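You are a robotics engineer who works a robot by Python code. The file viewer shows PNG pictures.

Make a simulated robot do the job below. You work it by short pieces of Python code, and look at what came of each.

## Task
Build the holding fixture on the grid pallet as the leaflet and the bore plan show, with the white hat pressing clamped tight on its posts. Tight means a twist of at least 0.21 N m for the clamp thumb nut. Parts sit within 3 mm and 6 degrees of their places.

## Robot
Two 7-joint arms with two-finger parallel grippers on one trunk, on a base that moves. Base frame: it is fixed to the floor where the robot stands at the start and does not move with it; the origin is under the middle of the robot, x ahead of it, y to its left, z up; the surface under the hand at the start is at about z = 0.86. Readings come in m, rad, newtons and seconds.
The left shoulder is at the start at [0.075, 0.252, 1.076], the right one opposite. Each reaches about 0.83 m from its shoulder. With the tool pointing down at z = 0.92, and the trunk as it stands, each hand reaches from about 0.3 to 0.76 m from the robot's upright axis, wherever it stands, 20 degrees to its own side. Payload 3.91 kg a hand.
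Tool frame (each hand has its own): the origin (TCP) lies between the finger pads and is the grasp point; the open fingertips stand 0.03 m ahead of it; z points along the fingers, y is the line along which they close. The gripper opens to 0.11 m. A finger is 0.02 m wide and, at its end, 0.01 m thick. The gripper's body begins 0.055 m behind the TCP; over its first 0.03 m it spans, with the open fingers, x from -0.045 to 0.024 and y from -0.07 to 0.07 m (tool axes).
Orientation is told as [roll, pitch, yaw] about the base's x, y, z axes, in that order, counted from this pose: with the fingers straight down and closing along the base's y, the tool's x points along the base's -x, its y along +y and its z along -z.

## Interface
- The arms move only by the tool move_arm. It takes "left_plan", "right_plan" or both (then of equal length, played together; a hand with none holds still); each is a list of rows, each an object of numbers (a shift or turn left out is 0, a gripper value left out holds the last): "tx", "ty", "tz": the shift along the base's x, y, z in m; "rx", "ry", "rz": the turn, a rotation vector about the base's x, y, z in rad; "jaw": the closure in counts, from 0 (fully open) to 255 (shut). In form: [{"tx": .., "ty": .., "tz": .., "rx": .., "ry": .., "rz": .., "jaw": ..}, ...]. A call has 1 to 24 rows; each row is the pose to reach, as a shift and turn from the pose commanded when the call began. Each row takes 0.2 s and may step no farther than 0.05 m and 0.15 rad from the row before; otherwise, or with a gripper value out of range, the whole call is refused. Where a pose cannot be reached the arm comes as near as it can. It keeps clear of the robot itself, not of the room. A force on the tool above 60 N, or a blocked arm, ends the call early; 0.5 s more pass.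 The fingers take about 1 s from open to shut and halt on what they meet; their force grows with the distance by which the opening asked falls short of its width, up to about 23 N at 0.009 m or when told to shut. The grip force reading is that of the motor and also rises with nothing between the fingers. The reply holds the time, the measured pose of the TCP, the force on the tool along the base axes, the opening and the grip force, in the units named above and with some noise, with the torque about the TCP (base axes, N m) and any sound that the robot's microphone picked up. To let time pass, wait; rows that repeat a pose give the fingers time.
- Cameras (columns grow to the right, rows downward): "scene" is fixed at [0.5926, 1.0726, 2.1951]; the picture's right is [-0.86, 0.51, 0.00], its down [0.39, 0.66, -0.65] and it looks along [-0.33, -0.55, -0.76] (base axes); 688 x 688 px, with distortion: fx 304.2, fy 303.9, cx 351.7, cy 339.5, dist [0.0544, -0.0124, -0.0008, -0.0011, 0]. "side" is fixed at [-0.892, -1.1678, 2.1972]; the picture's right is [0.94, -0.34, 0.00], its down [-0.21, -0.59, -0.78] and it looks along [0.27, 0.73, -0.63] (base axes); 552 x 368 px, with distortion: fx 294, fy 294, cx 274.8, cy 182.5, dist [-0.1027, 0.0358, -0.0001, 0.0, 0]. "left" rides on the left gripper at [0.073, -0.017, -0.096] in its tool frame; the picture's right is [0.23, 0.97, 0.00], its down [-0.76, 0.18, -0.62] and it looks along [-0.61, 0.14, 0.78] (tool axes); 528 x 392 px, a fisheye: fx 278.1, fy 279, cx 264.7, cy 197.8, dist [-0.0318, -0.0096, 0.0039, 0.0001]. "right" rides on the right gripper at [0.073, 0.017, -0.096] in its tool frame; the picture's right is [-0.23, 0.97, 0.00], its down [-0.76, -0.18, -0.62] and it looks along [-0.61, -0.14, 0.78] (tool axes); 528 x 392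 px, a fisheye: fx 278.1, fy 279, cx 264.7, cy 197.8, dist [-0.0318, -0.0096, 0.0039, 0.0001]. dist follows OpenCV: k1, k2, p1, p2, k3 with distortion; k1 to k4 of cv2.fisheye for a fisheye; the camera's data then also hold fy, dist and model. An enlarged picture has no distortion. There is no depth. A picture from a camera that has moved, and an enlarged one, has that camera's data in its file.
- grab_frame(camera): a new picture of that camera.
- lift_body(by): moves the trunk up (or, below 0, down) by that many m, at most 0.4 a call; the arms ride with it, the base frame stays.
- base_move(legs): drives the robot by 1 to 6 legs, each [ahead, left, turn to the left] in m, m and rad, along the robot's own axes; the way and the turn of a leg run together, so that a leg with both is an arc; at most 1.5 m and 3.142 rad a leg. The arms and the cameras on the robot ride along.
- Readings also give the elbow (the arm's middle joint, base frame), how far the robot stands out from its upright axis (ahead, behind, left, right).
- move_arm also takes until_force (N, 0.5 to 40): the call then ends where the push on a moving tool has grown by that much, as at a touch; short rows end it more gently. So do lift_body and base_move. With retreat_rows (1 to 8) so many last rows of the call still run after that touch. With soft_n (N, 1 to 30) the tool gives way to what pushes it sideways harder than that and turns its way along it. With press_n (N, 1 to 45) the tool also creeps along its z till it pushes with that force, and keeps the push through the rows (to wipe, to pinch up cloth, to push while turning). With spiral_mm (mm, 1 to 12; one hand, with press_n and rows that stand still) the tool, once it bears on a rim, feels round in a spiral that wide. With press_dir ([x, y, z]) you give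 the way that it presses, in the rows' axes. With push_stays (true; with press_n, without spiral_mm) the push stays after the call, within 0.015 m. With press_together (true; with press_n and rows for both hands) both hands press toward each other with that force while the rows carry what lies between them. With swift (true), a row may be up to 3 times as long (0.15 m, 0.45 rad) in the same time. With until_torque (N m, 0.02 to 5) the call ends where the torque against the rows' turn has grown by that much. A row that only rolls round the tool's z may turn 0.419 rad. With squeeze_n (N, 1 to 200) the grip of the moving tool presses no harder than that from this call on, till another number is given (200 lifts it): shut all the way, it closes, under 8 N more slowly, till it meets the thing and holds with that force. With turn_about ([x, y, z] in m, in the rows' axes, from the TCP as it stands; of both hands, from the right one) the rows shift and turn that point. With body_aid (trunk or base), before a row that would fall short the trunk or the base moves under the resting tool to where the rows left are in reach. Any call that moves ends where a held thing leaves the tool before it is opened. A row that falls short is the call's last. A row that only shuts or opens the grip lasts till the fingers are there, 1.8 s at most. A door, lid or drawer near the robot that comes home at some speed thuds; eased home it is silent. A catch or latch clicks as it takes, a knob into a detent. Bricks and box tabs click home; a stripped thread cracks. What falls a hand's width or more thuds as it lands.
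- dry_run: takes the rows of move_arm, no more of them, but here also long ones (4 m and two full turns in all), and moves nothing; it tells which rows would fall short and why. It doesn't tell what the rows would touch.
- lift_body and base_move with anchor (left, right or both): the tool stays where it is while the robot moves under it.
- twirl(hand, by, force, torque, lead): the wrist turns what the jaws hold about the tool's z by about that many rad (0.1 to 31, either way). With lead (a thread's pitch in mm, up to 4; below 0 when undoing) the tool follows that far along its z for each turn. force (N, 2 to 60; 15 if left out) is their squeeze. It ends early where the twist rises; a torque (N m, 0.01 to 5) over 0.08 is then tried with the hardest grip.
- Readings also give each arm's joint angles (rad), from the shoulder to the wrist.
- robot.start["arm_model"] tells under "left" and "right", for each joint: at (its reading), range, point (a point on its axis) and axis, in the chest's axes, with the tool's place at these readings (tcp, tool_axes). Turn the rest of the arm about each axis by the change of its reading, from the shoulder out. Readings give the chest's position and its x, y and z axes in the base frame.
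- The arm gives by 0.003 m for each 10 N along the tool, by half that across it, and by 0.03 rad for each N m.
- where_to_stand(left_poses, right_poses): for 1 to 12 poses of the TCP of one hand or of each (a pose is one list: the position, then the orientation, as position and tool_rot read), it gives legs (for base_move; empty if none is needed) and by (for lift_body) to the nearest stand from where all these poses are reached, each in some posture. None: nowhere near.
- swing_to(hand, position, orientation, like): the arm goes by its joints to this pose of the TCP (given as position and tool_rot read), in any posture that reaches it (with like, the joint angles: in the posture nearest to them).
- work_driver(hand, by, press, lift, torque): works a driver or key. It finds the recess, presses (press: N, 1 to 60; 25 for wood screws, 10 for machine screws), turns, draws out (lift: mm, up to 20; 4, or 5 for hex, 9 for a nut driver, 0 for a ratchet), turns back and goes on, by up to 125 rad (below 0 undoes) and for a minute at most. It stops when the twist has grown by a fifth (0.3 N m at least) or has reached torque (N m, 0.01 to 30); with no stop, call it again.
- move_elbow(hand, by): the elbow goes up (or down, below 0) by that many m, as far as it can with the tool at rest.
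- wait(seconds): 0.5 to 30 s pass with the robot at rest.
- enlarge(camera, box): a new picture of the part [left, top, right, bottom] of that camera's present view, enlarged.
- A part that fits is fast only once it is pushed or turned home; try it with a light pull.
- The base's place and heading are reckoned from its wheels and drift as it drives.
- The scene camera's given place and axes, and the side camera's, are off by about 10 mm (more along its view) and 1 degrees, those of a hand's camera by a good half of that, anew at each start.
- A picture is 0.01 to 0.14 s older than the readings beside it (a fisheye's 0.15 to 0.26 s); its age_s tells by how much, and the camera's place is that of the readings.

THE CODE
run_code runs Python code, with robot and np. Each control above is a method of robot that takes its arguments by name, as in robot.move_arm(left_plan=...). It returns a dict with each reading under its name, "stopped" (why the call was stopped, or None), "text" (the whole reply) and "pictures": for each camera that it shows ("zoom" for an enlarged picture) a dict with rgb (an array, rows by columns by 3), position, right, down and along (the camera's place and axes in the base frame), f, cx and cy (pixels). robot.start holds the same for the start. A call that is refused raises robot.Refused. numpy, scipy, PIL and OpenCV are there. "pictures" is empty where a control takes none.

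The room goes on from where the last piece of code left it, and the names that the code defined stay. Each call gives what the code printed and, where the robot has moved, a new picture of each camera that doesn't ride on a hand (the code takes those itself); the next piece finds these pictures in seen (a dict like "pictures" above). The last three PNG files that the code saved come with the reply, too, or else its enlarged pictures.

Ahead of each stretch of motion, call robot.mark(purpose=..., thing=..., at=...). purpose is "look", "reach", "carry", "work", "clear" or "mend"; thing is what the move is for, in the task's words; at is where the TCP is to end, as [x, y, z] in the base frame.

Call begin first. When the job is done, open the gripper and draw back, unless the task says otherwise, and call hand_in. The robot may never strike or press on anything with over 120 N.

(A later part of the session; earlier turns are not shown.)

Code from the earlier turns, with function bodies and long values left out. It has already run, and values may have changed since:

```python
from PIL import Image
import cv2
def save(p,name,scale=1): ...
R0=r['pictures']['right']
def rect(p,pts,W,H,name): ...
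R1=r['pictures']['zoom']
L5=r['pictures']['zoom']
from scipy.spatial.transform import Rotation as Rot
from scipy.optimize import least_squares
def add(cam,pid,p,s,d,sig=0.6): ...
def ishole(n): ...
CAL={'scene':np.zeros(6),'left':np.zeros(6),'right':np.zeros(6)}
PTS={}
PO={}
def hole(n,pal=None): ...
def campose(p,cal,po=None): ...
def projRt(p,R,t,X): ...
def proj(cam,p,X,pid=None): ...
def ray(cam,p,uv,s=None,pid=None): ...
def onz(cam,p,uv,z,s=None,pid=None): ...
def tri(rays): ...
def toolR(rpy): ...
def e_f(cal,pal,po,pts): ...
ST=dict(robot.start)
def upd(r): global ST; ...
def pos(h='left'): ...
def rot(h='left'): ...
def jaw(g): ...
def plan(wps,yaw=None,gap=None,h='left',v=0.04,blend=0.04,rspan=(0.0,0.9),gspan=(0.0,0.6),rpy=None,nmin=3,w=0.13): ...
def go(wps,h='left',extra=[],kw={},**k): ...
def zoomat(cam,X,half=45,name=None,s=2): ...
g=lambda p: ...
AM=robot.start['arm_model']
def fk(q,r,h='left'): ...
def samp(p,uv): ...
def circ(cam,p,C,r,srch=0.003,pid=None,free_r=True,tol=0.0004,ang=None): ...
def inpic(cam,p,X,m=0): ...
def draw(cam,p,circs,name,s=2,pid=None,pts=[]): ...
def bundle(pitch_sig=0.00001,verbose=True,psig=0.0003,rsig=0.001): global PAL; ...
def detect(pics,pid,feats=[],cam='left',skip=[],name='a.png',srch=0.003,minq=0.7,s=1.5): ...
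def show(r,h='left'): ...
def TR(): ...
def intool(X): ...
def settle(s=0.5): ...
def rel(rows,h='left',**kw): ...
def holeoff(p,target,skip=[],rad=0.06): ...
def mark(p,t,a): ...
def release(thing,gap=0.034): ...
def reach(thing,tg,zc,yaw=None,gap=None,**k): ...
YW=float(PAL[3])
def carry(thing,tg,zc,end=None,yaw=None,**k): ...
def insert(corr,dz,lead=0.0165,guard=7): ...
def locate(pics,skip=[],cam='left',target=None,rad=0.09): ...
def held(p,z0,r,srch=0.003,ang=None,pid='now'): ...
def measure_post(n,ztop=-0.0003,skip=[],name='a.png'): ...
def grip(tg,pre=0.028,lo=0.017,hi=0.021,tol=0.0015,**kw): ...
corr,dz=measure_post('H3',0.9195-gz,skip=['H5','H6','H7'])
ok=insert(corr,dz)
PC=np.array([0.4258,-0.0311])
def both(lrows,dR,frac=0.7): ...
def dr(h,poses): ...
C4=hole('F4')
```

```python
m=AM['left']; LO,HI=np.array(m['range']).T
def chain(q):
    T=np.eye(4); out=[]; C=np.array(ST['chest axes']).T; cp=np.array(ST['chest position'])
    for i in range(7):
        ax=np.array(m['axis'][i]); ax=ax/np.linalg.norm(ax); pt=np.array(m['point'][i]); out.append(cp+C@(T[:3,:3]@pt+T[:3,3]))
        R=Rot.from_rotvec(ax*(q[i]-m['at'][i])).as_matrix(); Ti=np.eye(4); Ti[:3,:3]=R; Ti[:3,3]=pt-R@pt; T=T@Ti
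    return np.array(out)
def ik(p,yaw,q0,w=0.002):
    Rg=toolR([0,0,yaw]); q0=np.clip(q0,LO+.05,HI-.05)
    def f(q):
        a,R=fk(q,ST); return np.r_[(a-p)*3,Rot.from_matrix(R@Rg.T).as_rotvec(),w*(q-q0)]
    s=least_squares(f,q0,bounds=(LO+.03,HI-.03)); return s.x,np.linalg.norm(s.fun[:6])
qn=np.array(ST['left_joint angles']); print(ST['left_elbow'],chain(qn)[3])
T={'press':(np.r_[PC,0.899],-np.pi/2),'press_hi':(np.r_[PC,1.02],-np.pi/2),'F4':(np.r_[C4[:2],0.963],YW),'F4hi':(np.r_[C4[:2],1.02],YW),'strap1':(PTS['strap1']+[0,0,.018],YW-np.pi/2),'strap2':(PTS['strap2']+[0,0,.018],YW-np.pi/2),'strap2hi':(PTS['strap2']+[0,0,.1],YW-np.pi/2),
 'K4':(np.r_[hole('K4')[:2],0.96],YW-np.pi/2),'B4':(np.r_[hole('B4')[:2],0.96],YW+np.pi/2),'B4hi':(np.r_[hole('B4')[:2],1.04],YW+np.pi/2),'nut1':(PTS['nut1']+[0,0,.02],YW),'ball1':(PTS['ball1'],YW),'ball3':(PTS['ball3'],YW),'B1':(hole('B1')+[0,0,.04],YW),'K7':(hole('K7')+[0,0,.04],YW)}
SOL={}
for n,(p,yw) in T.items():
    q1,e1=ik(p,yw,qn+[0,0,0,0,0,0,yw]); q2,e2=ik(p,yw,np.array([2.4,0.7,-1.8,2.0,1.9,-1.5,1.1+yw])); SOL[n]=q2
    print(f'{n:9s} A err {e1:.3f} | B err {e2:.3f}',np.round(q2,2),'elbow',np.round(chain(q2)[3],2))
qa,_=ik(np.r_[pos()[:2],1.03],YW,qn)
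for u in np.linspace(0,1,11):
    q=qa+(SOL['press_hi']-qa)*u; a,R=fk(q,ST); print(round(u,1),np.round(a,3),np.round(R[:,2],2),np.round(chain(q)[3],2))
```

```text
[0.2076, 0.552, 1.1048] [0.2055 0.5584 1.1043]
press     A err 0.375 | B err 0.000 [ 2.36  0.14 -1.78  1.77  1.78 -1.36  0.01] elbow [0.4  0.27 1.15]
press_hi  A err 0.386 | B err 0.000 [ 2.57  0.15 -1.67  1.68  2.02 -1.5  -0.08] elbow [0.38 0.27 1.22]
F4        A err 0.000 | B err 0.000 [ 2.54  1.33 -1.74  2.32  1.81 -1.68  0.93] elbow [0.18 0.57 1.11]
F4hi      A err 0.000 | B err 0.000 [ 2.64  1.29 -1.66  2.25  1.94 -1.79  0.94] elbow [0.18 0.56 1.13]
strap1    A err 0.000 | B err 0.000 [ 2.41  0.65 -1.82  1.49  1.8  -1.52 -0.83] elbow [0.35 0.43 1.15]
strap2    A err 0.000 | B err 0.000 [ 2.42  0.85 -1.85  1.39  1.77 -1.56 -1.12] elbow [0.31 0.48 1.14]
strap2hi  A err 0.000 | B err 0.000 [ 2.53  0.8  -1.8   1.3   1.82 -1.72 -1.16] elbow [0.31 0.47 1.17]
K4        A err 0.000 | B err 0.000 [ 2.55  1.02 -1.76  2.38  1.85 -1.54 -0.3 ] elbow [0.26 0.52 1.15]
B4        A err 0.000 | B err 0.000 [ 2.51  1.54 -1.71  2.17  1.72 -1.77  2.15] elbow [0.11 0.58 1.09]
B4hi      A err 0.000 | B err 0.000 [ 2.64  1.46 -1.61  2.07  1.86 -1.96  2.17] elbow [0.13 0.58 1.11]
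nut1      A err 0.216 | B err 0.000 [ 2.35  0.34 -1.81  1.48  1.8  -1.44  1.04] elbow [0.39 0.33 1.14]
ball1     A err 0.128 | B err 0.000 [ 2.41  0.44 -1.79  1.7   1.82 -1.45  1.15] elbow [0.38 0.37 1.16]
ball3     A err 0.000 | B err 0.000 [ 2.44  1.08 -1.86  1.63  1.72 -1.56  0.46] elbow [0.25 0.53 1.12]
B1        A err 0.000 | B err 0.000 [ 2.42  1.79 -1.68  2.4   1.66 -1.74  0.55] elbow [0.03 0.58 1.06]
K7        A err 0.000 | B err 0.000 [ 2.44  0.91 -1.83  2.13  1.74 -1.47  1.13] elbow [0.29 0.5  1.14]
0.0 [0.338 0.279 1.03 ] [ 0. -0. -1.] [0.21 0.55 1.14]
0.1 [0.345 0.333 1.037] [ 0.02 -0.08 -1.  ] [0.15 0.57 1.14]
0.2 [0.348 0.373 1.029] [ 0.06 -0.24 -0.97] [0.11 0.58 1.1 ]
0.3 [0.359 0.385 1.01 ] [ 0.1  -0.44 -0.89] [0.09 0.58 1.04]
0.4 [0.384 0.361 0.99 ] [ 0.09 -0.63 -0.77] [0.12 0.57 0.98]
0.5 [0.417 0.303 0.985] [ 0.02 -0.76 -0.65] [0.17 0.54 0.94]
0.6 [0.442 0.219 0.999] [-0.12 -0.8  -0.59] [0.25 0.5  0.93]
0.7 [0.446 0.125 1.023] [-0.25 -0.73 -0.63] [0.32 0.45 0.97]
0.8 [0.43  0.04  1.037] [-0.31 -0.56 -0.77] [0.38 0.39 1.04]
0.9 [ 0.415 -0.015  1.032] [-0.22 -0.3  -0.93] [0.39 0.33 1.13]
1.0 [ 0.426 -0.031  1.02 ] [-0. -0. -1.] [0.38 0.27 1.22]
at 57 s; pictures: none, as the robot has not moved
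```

```python
qa,_=ik(np.r_[pos()[:2],1.06],YW,qn); print(qa)
for tgt,yw in(([0.338,0.279,1.06],-0.6),([0.355,0.23,1.06],-0.6)):
    qb,e=ik(np.array(tgt),yw,np.r_[qa[0]+np.pi,np.pi-qa[1],qa[2]-np.pi,qa[3:]]); print(tgt,qb,e)
    for u in np.linspace(0,1,9):
        q=qa+(qb-qa)*u; a,R=fk(q,ST); print(' ',round(u,2),np.round(a,3),np.round(R[:,2],2),np.round(chain(q)[3],2),np.round(chain(q)[5],2))
```

```text
[-0.5168  1.9859  1.6645  2.2964  2.1066 -1.8356  1.1589]
[0.338, 0.279, 1.06] [ 2.5755  1.1547 -1.4207  2.2972  2.1022 -1.8546  0.6344] 3.4916503130850667e-06
  0.0 [0.338 0.279 1.06 ] [ 0. -0. -1.] [0.21 0.54 1.15] [0.34 0.28 1.25]
  0.12 [0.33  0.323 1.068] [ 0.02  0.04 -1.  ] [0.16 0.56 1.17] [0.33 0.31 1.26]
  0.25 [0.318 0.356 1.068] [ 0.03  0.   -1.  ] [0.12 0.57 1.16] [0.31 0.36 1.26]
  0.38 [0.311 0.372 1.058] [ 0.04 -0.09 -1.  ] [0.1  0.58 1.13] [0.3  0.39 1.25]
  0.5 [0.312 0.368 1.046] [ 0.03 -0.19 -0.98] [0.1  0.59 1.09] [0.3  0.4  1.23]
  0.62 [0.32  0.347 1.039] [ 0.02 -0.25 -0.97] [0.13 0.58 1.07] [0.32 0.4  1.22]
  0.75 [0.329 0.318 1.04 ] [-0.01 -0.25 -0.97] [0.16 0.57 1.07] [0.33 0.37 1.22]
  0.88 [0.335 0.292 1.048] [-0.02 -0.16 -0.99] [0.2  0.56 1.1 ] [0.34 0.32 1.24]
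  1.0 [0.338 0.279 1.06 ] [-0. -0. -1.] [0.22 0.54 1.15] [0.34 0.28 1.25]
[0.355, 0.23, 1.06] [ 2.5541  0.981  -1.427   2.2469  2.0865 -1.798   0.7438] 2.6046931715024787e-06
  0.0 [0.338 0.279 1.06 ] [ 0. -0. -1.] [0.21 0.54 1.15] [0.34 0.28 1.25]
  0.12 [0.332 0.326 1.067] [ 0.02  0.02 -1.  ] [0.16 0.56 1.16] [0.33 0.32 1.26]
  0.25 [0.322 0.359 1.064] [ 0.04 -0.05 -1.  ] [0.12 0.58 1.14] [0.31 0.37 1.25]
  0.38 [0.318 0.37  1.051] [ 0.05 -0.17 -0.98] [0.1  0.58 1.1 ] [0.31 0.4  1.24]
  0.5 [0.325 0.357 1.038] [ 0.04 -0.29 -0.96] [0.11 0.58 1.07] [0.32 0.41 1.22]
  0.62 [0.337 0.324 1.034] [ 0.01 -0.36 -0.93] [0.15 0.58 1.04] [0.34 0.39 1.21]
  0.75 [0.348 0.282 1.039] [-0.03 -0.34 -0.94] [0.2  0.56 1.05] [0.35 0.35 1.22]
  0.88 [0.353 0.247 1.049] [-0.04 -0.21 -0.98] [0.25 0.54 1.1 ] [0.36 0.29 1.23]
  1.0 [0.355 0.23  1.06 ] [-0. -0. -1.] [0.26 0.51 1.17] [0.36 0.23 1.25]
at 57 s; pictures: none, as the robot has not moved
```

```python
release('blue post')
mark('clear','blue post',np.r_[pos()[:2],1.06])
lr=plan([np.r_[pos()[:2],1.06]],yaw=YW,gap=0.078,gspan=(0.55,1.0),nmin=9)
rr=both(lr,[0.03,-0.29,-0.03],1.0)
d=robot.dry_run(left_plan=lr,right_plan=rr)['text']; print(d); assert 'every row' in d
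r=upd(robot.move_arm(left_plan=lr,right_plan=rr)); show(r); show(r,'right')
qa=np.array(r['left_joint angles']); tgt=np.array([0.355,0.23,1.06])
qb,e=ik(tgt,-0.6,np.r_[qa[0]+np.pi,np.pi-qa[1],qa[2]-np.pi,qa[3:]]); print(qa,qb,e)
zs=[(fk(qa+(qb-qa)*u,ST)[0][2],chain(qa+(qb-qa)*u)[3][2]) for u in np.linspace(0,1,21)]; print(np.min(zs,0))
assert np.min(zs)>1.015 and not r['stopped']
mark('reach','white hat pressing',np.r_[PC,0.899])
r=upd(robot.swing_to(hand='left',position=[float(x) for x in tgt],orientation=[0,0,-0.6],like=[float(x) for x in qb])); show(r); print(r['left_joint angles'],r['left_elbow'],r['chest position'])
```

```text
t 57.5 stop None | p [0.3382 0.2786 0.9286] r [ 0.    -0.01  -0.064] F [-0.4 -0.6 -0.1] T [ 0.01 -0.01  0.02] gap 0.0335 0.0
    left_mean force: [0.28, 0.24, 0.32]
every row is in reach
t 59.8 stop None | p [0.3351 0.2785 1.0597] r [ 0.     0.007 -0.065] F [0.1 0.6 0.4] T [ 0.01  0.02 -0.01] gap 0.0783 0.0
    right joints allow a turn about the tool's z of: [1.92, -4.189]
t 59.8 stop None | p [ 0.3941 -0.2531  1.1156] r [ 0.001 -0.001  0.   ] F [-0.8  0.3 -0.5] T [ 0.   -0.05 -0.02] gap 0.1099 0.1
    right joints allow a turn about the tool's z of: [1.92, -4.189]
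[-0.51   1.983  1.658  2.304  2.119 -1.833  1.164] [ 2.5603  0.9816 -1.4334  2.2463  2.0877 -1.7954  0.7416] 2.6838815236086112e-06
[1.0335 1.0442]
t 66.9 stop None | p [0.3554 0.2292 1.0609] r [ 0.     0.    -0.597] F [0.8 0.3 0.1] T [-0.02  0.01  0.02] gap 0.0783 0.1
[2.505, 0.977, -1.372, 2.25, 2.079, -1.824, 0.763] [0.2687, 0.5122, 1.1593] [0.0574, 0.0001, 1.0851]
at 67 s; pictures: scene, side
```

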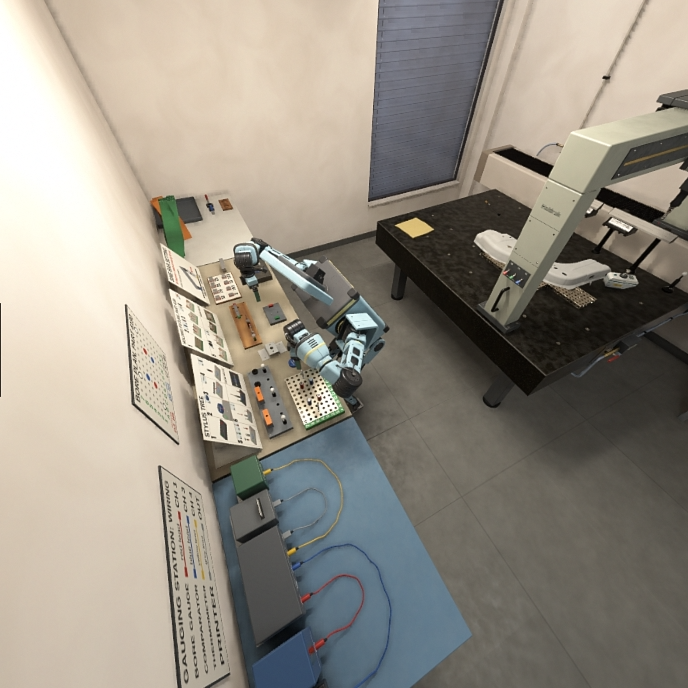

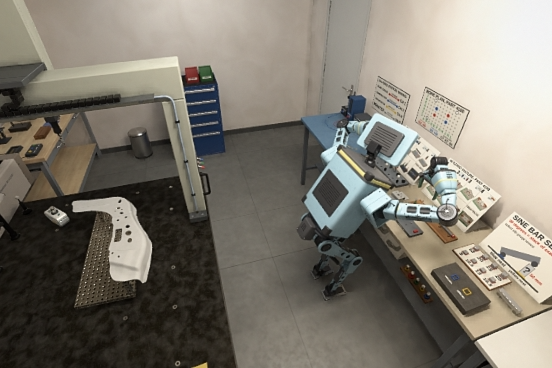

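```python
tg=np.r_[PC,0.932]; k=dict(yaw=-np.pi/2,blend=0.05,rspan=(0,0.8))
d=robot.dry_run(left_plan=plan([np.r_[PC,1.0],tg],**k))['text']; print(d); assert 'every row' in d
r=go([np.r_[PC,1.0],tg],**k); settle(); print((pos()-tg)*1000, ST['left_joint angles'])
Q1=zoomat('left',PTS['p_big'],120)
PO['now']=np.zeros(6); cs=[]
for n,rr_ in(('p_big',0.009),('p_sl',0.004),('p_sr',0.004),('p_far',0.0045),('p_near',0.0045)):
    o=circ('left',Q1,PTS[n],rr_,0.005); print(n,o,None if o is None else (o[0]-PTS[n])*1000)
    if o: cs.append(o[:2])
draw('left',Q1,cs,'a.png',2)
S5=zoomat('scene',C4+[0,0,0.02],30)
draw('scene',S5,[(hole(n)+[0,0,0.04],0.008) for n in('D3','D5','H3','H5')],'b.png',2)
```

```text
every row is in reach
t 69.8 stop None | p [ 0.4254 -0.0295  0.9322] r [ 0.003  0.    -1.573] F [-0.9 -0.6  0. ] T [ 0.   -0.01  0.  ] gap 0.0783 0.0
t 70.4 stop None | p [ 0.4253 -0.0295  0.9319] r [ 0.003 -0.002 -1.573] F [ 1.2 -1.1 -0.3] T [ 0.01 -0.02 -0.02] gap 0.0783 0.2
    left_mean force: [-0.22, -0.23, 0.01]
[-0.5  1.6 -0.1] [2.224, 0.169, -1.536, 1.777, 1.676, -1.6, 0.038]
p_big None None
p_sl None None
p_sr None None
p_far None None
p_near (array([ 0.3711, -0.0611,  0.8628]), np.float64(0.0044946636071923965), np.float64(0.3541666666666667)) [-5.002  -4.8862  0.    ]
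at 70 s; pictures: scene, side, a.png, b.png
```

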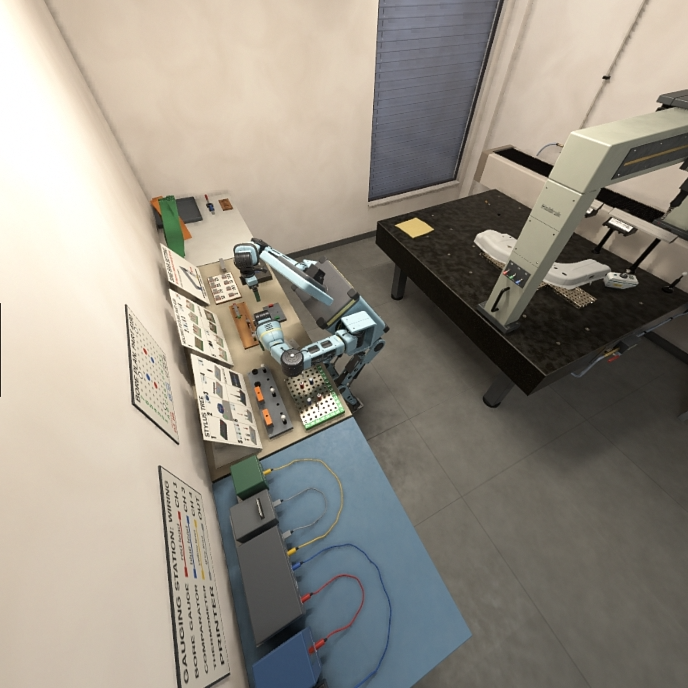

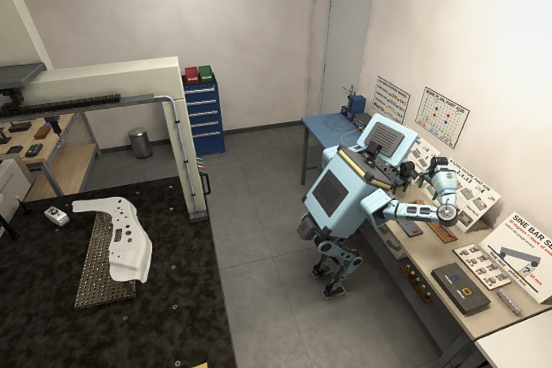

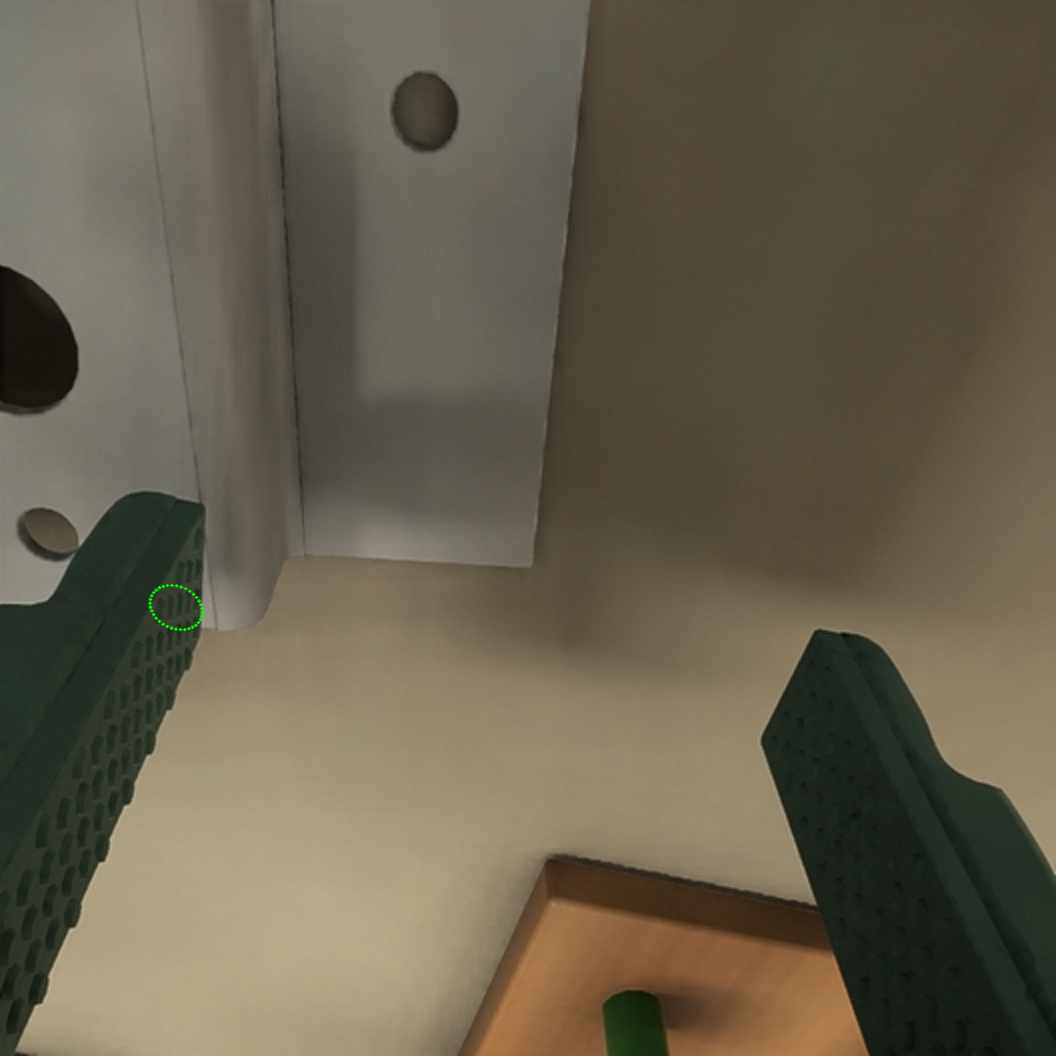

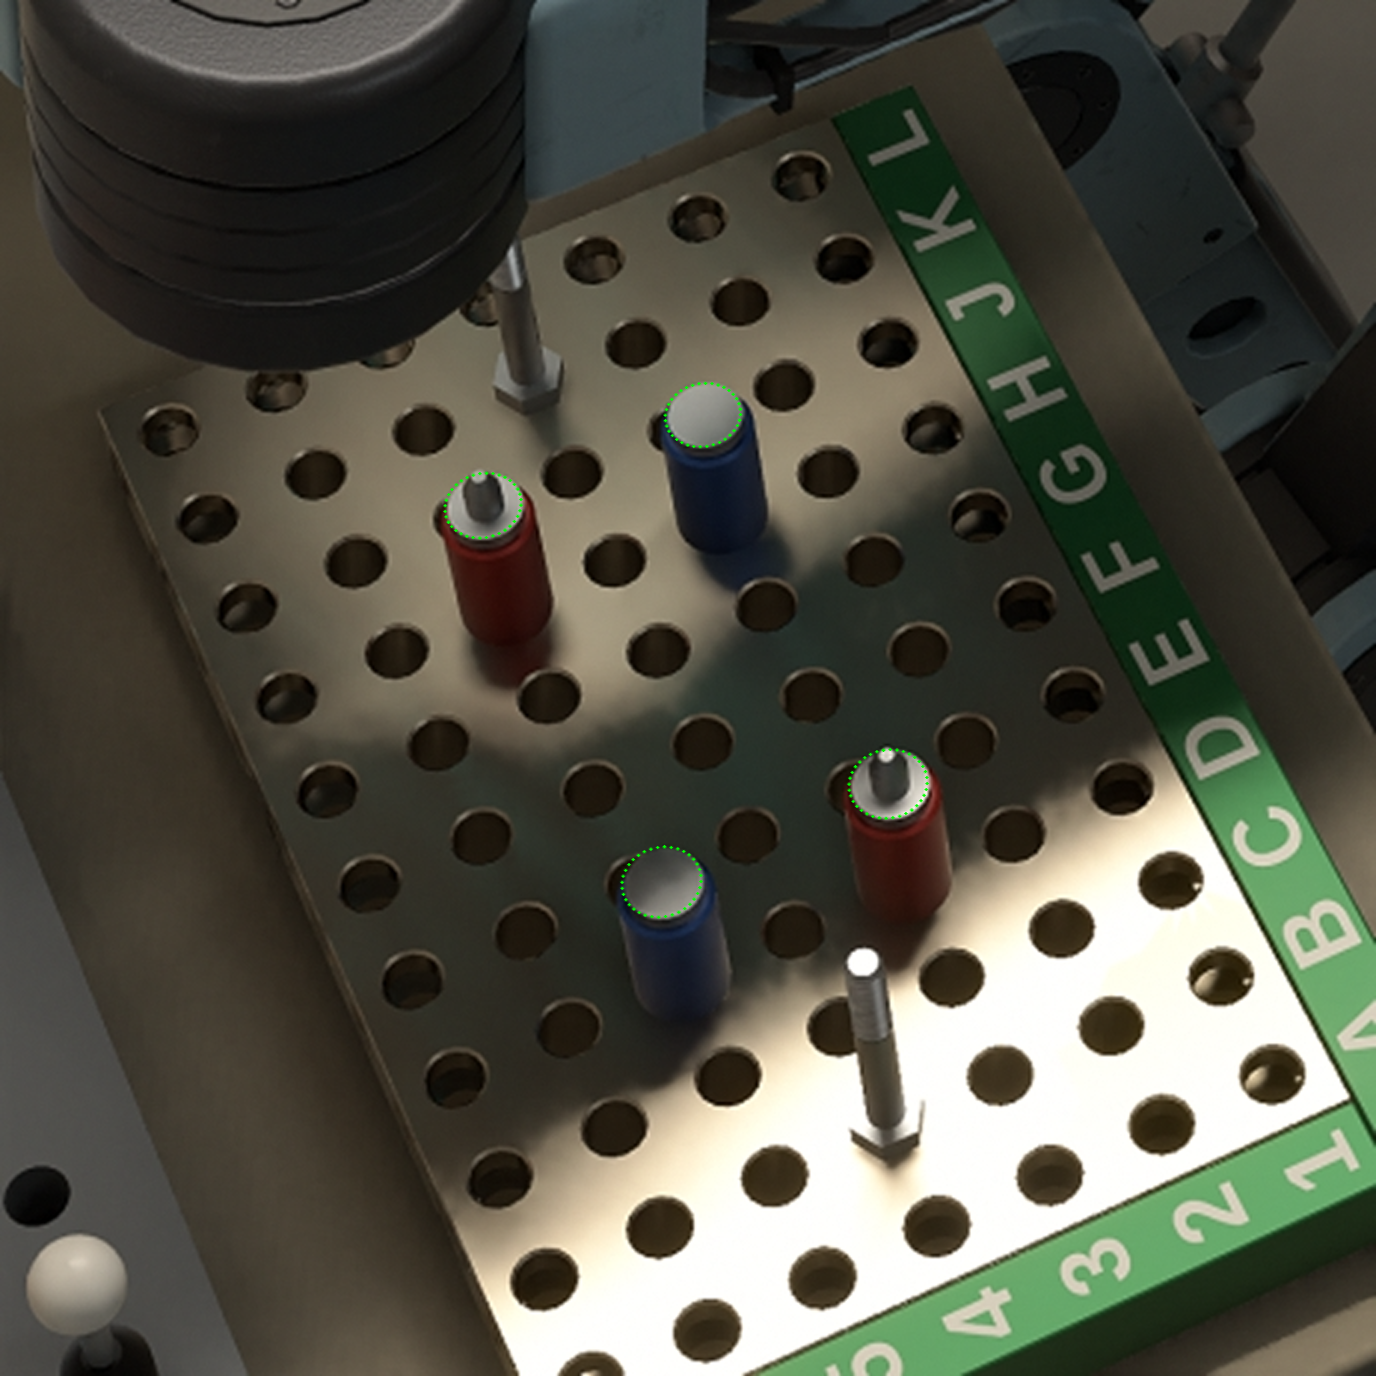

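```python
fr=robot.grab_frame(camera='left')['pictures']['left']; save(fr,'a.png',2)
fr2=robot.grab_frame(camera='right')['pictures']['right']; save(fr2,'b.png',2)
print(fr['position'],fr['along'])
print('hole',onz('left',Q1,(425,111),0.8628,2),'corner',onz('left',Q1,(533,567),0.8628,2),'sr',onz('left',Q1,(48,534),0.888,2),'board corner',onz('left',Q1,(550,859),0.86,2), 'board before',onz('right',R1,(255,1077),0.86,2.5))
import glob,os
print(sorted(os.listdir('.'))[-30:])
p=robot.enlarge(camera='side',box=[370,180,450,260])['pictures']['zoom']; save(p,'c.png',2)
```

```text
[0.4072 0.0445 1.0267] [ 0.1433 -0.6085 -0.7805]
hole [0.4015 0.0211 0.8628] corner [ 0.4307 -0.04    0.8628] sr [ 0.3596 -0.0363  0.888 ] board corner [ 0.4518 -0.1107  0.86  ] board before [ 0.4536 -0.1092  0.86  ]
['.link', '.mark', '.new', '.shown', 'a.png', 'b.png', 'c.png', 'now.json', 'pics', 'printed.txt']
at 70 s; pictures: a.png, b.png, c.png
```

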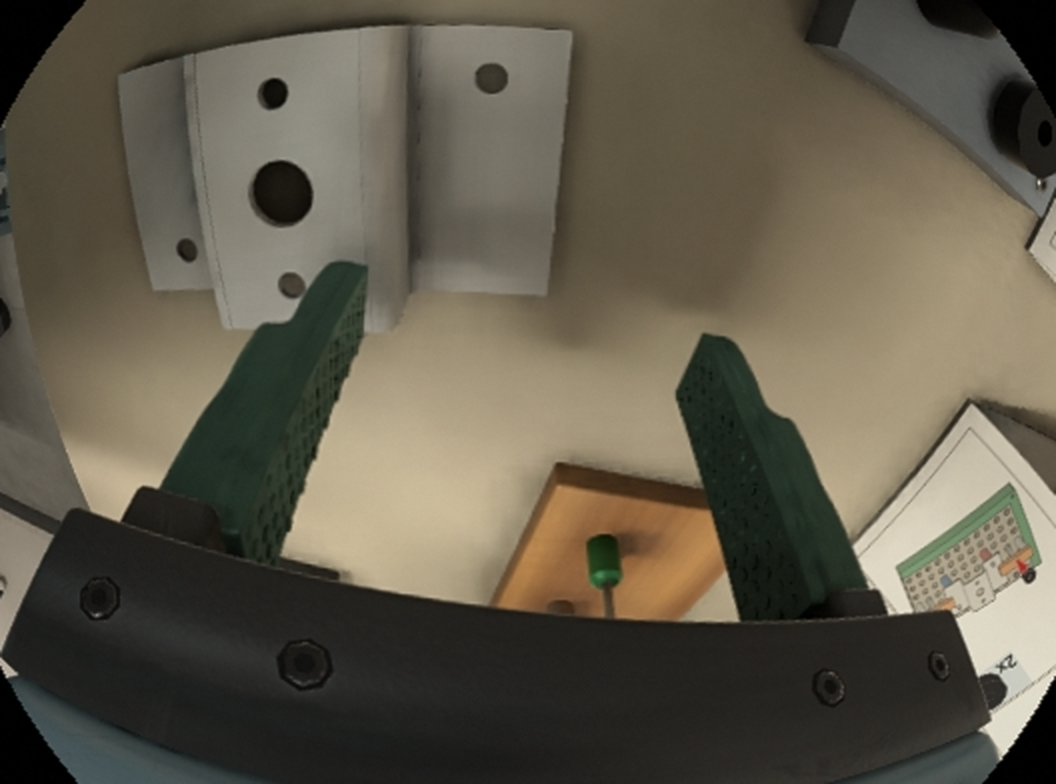

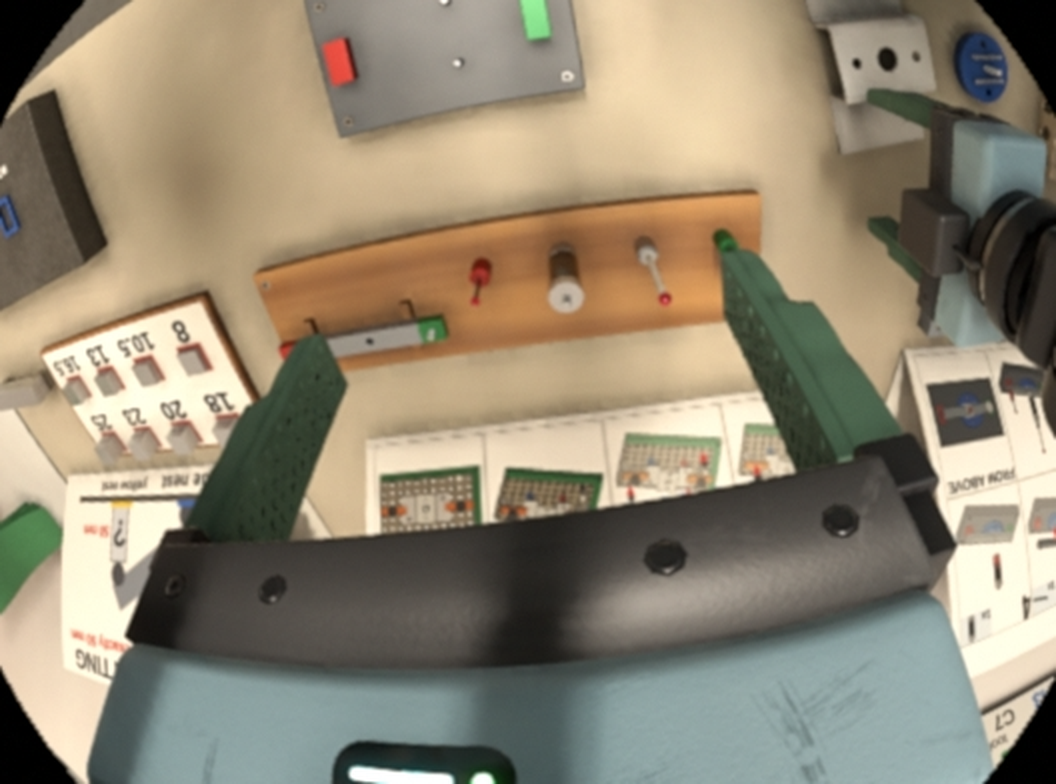

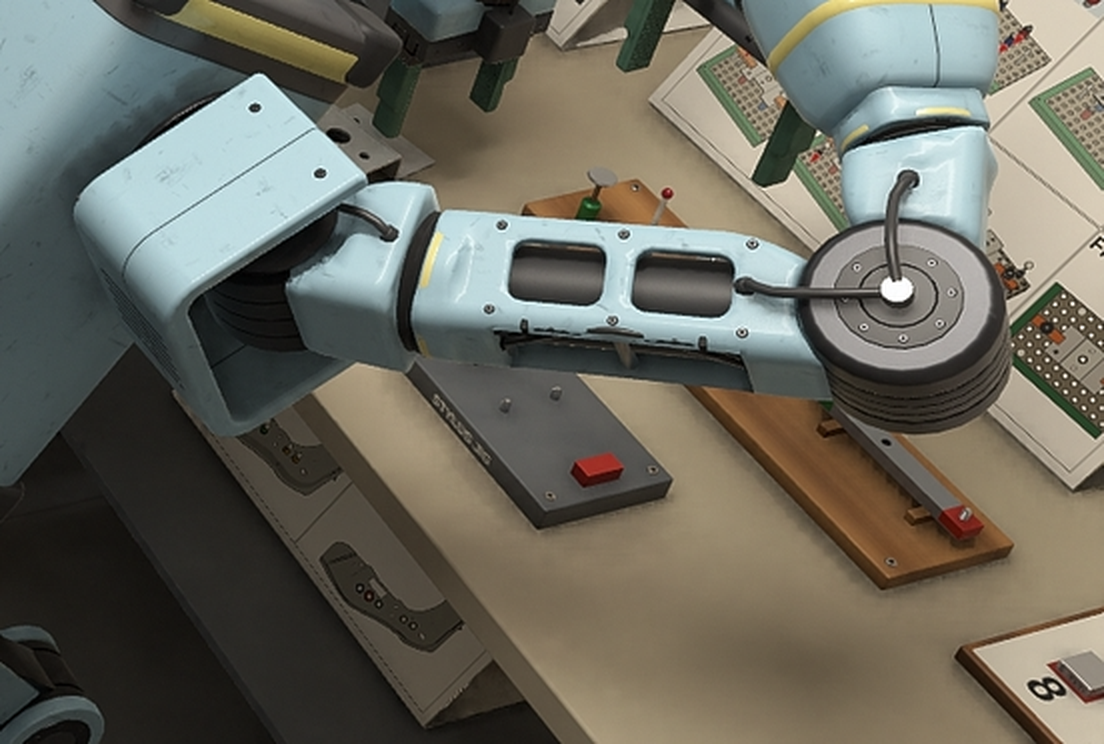

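```python
Q2=robot.enlarge(camera='left',box=[70,15,270,170])['pictures']['zoom']
Q3=robot.enlarge(camera='left',box=[110,30,175,155])['pictures']['zoom']
PM={'p_big':(0,0,0.025,0.009),'p_sl':(0,0.026,0.025,0.004),'p_sr':(0,-0.026,0.025,0.004),'p_far':(0.05,0.025,0,0.0048),'p_near':(-0.05,-0.025,0,0.0048)}
def ppt(n,x): return x[:3]+Rot.from_euler('xyz',x[3:]).apply(PM[n][:3])
def fitpress(pics,x,srs=(0.004,0.001),pid=None,tilt=0.003,zs=0.003,name='a.png'):
    x0=x.copy()
    for sr in srs:
        ob=[];ims=[]
        for p in pics:
            cs=[]
            for n in PM:
                X=ppt(n,x)
                if not inpic('left',p,X,PM[n][3]): continue
                o=circ('left',p,X,PM[n][3],sr,pid=pid)
                if o and o[2]>0.6:
                    ob.append((p,n,proj('left',p,o[0],pid))); cs.append(o[:2])
                    if sr==srs[-1]: print(n,np.round((o[0]-X)[:2]*1000,2),round(o[1]*1000,2),round(o[2],2),end=' | ')
            ims.append(draw('left',p,cs,None,1.6,pid=pid))
        def f(y): return np.r_[np.ravel([(proj('left',p,ppt(n,y),pid)-uv)/0.3 for p,n,uv in ob]),(y[2]-x0[2])/zs,(y[3:5]-x0[3:5])/tilt]
        s=least_squares(f,x,loss='soft_l1',x_scale=0.001); x=s.x
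    print('\nfit',x,'rms',0.3*np.sqrt(np.mean(s.fun[:-3]**2)))
    Image.fromarray(np.hstack(ims)).save(name); return x
a=np.array([0.4015,0.0211]); b=np.array([0.3596,-0.0363]); th=np.arctan2(*(a-b)[::-1])-np.arctan2(0.051,0.05)
x=np.r_[a-Rot.from_euler('z',th).apply([0.05,0.025,0])[:2],0.8628,0,0,th]; print(x)
XP=fitpress([Q2,Q3],x)
def fray(cam,p,uv,s):
    q=cv2.fisheye.undistortPoints(np.array([[np.array(uv)/s-.5]],float),np.array([[p['f'],0,p['cx']],[0,p['fy'],p['cy']],[0,0,1]]),np.array(p['dist'],float))[0,0]
    R,t=campose(p,CAL[cam]); d=R@np.r_[q,1]; return t,d/np.linalg.norm(d)
for p,uv in((R0,(629,103)),(fr2,(984,67))):
    t,d=fray('right',p,uv,2); print('blue disc',t+d*(0.87-t[2])/d[2])
```

```text
[ 0.3556 -0.0109  0.8628  0.      0.      0.1449]
p_big [-0.09 -0.06] 9.02 0.88 | p_sl [-0.03 -0.02] 4.02 0.85 | p_sr [-0.02 -0.  ] 4.04 0.79 | p_far [0.   0.02] 4.34 0.98 | p_near [-0.02 -0.03] 4.32 0.94 | p_big [-0.01  0.  ] 8.99 0.79 | p_sl [ 0.04 -0.01] 3.98 0.79 | p_sr [0.03 0.01] 4.05 0.88 | p_near [ 0.03 -0.01] 4.34 0.98 | 
fit [ 0.3556 -0.0112  0.8621 -0.0006  0.0004  0.1456] rms 0.13588841797340628
blue disc [0.3562 0.1028 0.87  ]
blue disc [0.3575 0.1018 0.87  ]
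at 70 s; pictures: a.png
```

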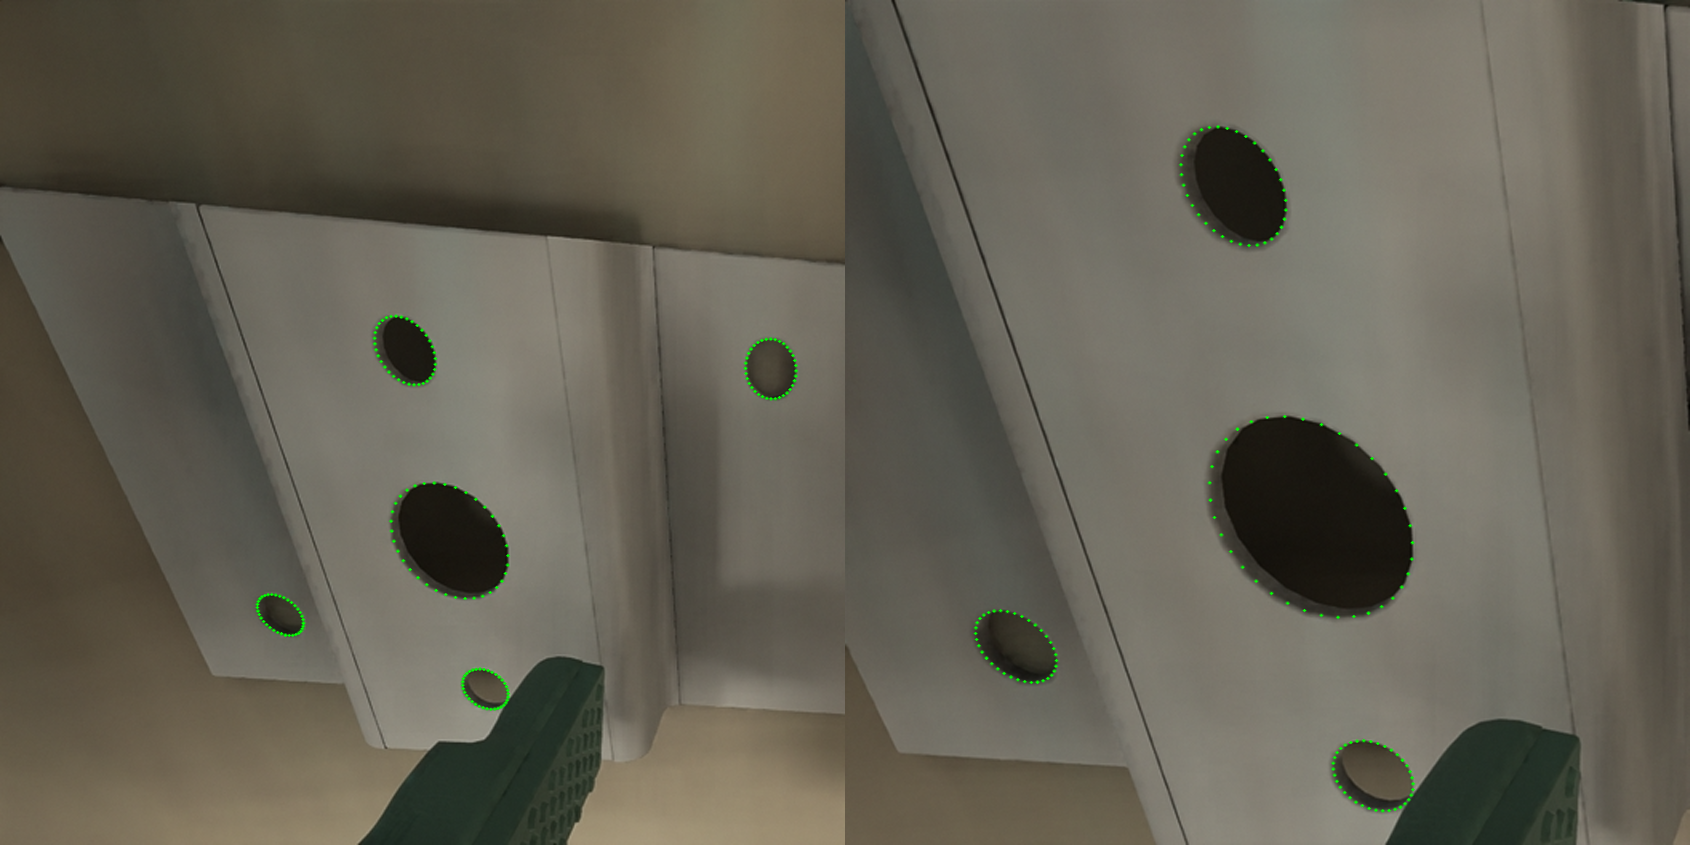

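```python
PM['p_far']=(0.05,0.025,0,0.00434); PM['p_near']=(-0.05,-0.025,0,0.00434)
tg=np.r_[XP[:2],0.8995]; k=dict(yaw=-np.pi/2+XP[5],blend=0.015,rspan=(0,0.6),v=0.03)
wp=[np.r_[XP[:2],0.945],tg]
d=robot.dry_run(left_plan=plan(wp,**k))['text']; print(d); assert 'every row' in d
mark('reach','white hat pressing',tg)
r=go(wp,**k); settle(); print((pos()-tg)*1000, ST['left_joint angles'])
Q2=zoomat('left',XP[:3]+[0,0.01,0.02],150)
XP=fitpress([Q2],XP); print(intool(XP[:3]),XP[5]-np.pi/2-ST['left_tool_rot'][2])
```

```text
every row is in reach
t 72.0 stop None | p [ 0.3548 -0.011   0.9   ] r [-0.006  0.006 -1.428] F [-1.1 -0.4  0.9] T [-0.03  0.02  0.01] gap 0.0783 0.0
t 72.5 stop None | p [ 0.3547 -0.0111  0.8998] r [-0.006  0.006 -1.428] F [-0.8 -0.4 -0.5] T [-0.02 -0.04  0.04] gap 0.0783 0.1
    left_mean force: [0.07, 0.16, -0.01]
[-0.871  0.11   0.3  ] [2.18, 0.211, -1.587, 2.042, 1.63, -1.543, 0.401]
p_big [0.01 0.01] 8.94 0.94 | p_sl [-0.02 -0.01] 3.98 0.9 | p_sr [-0.01  0.04] 4.07 0.62 | p_far [ 0.05 -0.02] 4.34 0.94 | 
fit [ 0.3567 -0.0129  0.8614  0.     -0.0011  0.1478] rms 0.06109584511730787
[-0.0023  0.002   0.0384] 0.004993185126191513
at 72 s; pictures: scene, side, a.png
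```

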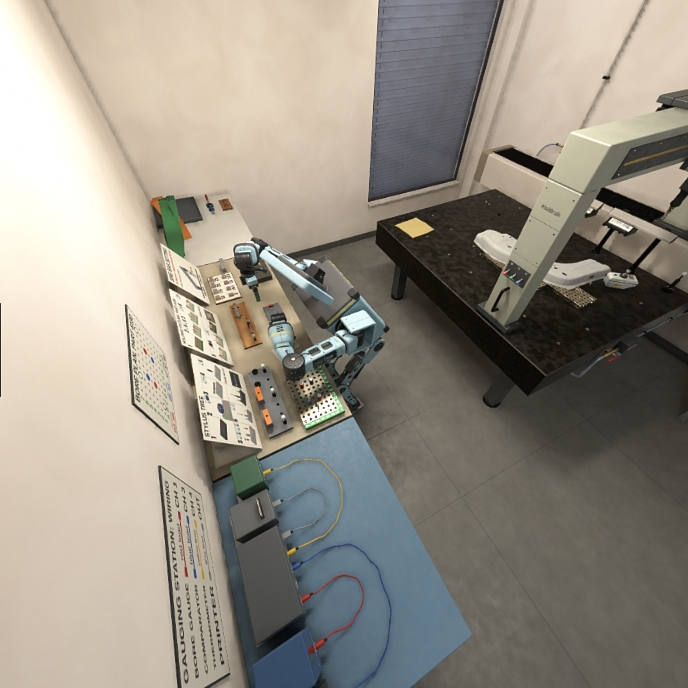

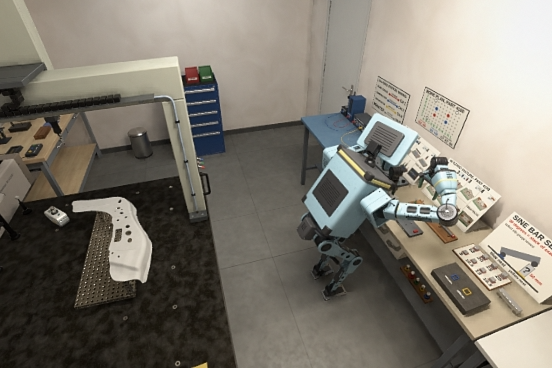

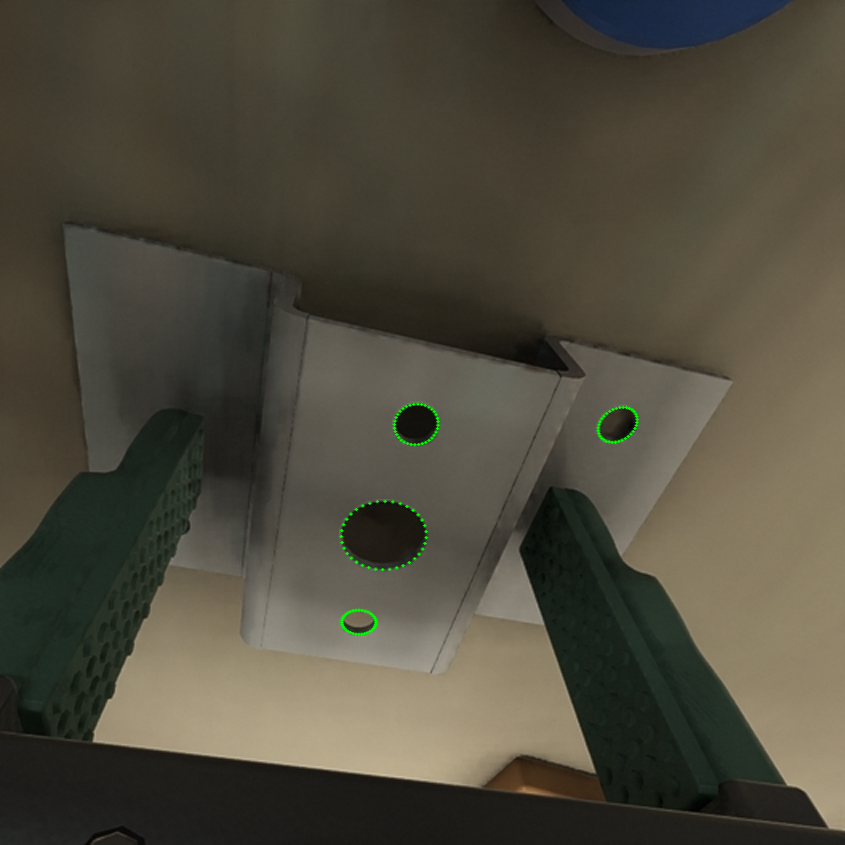

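```python
r=rel([dict(tx=0.0013,ty=-0.0018,tz=-0.001,rx=0.004,ry=-0.004,jaw=jaw(0.064)),dict(tx=0.0013,ty=-0.0018,tz=-0.001,rx=0.004,ry=-0.004,jaw=255)])
assert 0.048<r['left_finger_gap']<0.06
gz=pos()[2]
tg=np.r_[C4[:2]+[0,-0.001],gz+0.084]; k=dict(blend=[0.05,0.022],rspan=(0.12,0.85))
d=robot.dry_run(left_plan=plan([np.r_[pos()[:2],1.027],np.r_[tg[:2],1.027],tg],yaw=YW,**k))['text']; print(d); assert 'every row' in d
r=carry('white hat pressing',tg,1.027,end=np.r_[C4[:2],gz+0.064],**k)
fr=robot.grab_frame(camera='left')['pictures']['left']; save(fr,'b.png',2)
W1=robot.enlarge(camera='left',box=[130,5,400,150])['pictures']['zoom']; W2=robot.enlarge(camera='left',box=[330,40,470,200])['pictures']['zoom']; W3=robot.enlarge(camera='left',box=[50,30,190,200])['pictures']['zoom']
UND=[c+str(i) for c in 'CDEFGHJ' for i in range(3,8)]
locate([W1,W2,W3],UND)
Q2=zoomat('left',pos()+[-0.01,0.015,-0.02],120)
x=np.r_[pos()+PO['now'][:3]+[0,0.001,-0.0375],0,0,ST['left_tool_rot'][2]+np.pi/2]
XP=fitpress([Q2],x,pid='now',tilt=0.02)
print('D3',(hole('D3')-ppt('p_far',XP))*1000,'H5',(hole('H5')-ppt('p_near',XP))*1000,'dyaw',YW+np.pi/2-XP[5])
```

```text
t 73.5 stop None | p [ 0.3557 -0.0125  0.8976] r [ 0.002  0.001 -1.426] F [ 0.8 -0.2  0.4] T [ 0.04  0.21 -0.03] gap 0.0556 23.0
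every row is in reach
t 77.4 stop None | p [0.3659 0.3255 0.9808] r [ 0.     0.003 -0.068] F [-0.5  0.  -3. ] T [-0.01 -0.02 -0.03] gap 0.0556 22.9
t 77.9 stop None | p [0.3664 0.3259 0.9811] r [ 0.     0.001 -0.068] F [-0.1 -0.3 -3.4] T [ 0.02 -0.02  0.  ] gap 0.0556 22.9
    left_mean force: [-0.23, 0.2, -3.08]
err [ 0.8791 -1.2878 -0.5   ]
located with 23 holes [-0.97  0.33  0.01 -0.48  0.64  2.41] rms px 0.09
p_big [-0.03  0.03] 8.96 0.88 | p_sl [ 0.   -0.01] 4.03 0.98 | p_sr [ 0.01 -0.02] 4.03 0.73 | p_far [-0.01 -0.  ] 4.33 0.98 | 
fit [0.3662 0.3273 0.9443 0.0013 0.003  1.5048] rms 0.06877427319360843
D3 [ -0.7752   0.8918 -60.3603] H5 [ -0.6521   0.9345 -60.6008] dyaw 0.0011644862532218525
at 78 s; pictures: scene, side, b.png, a.png
```

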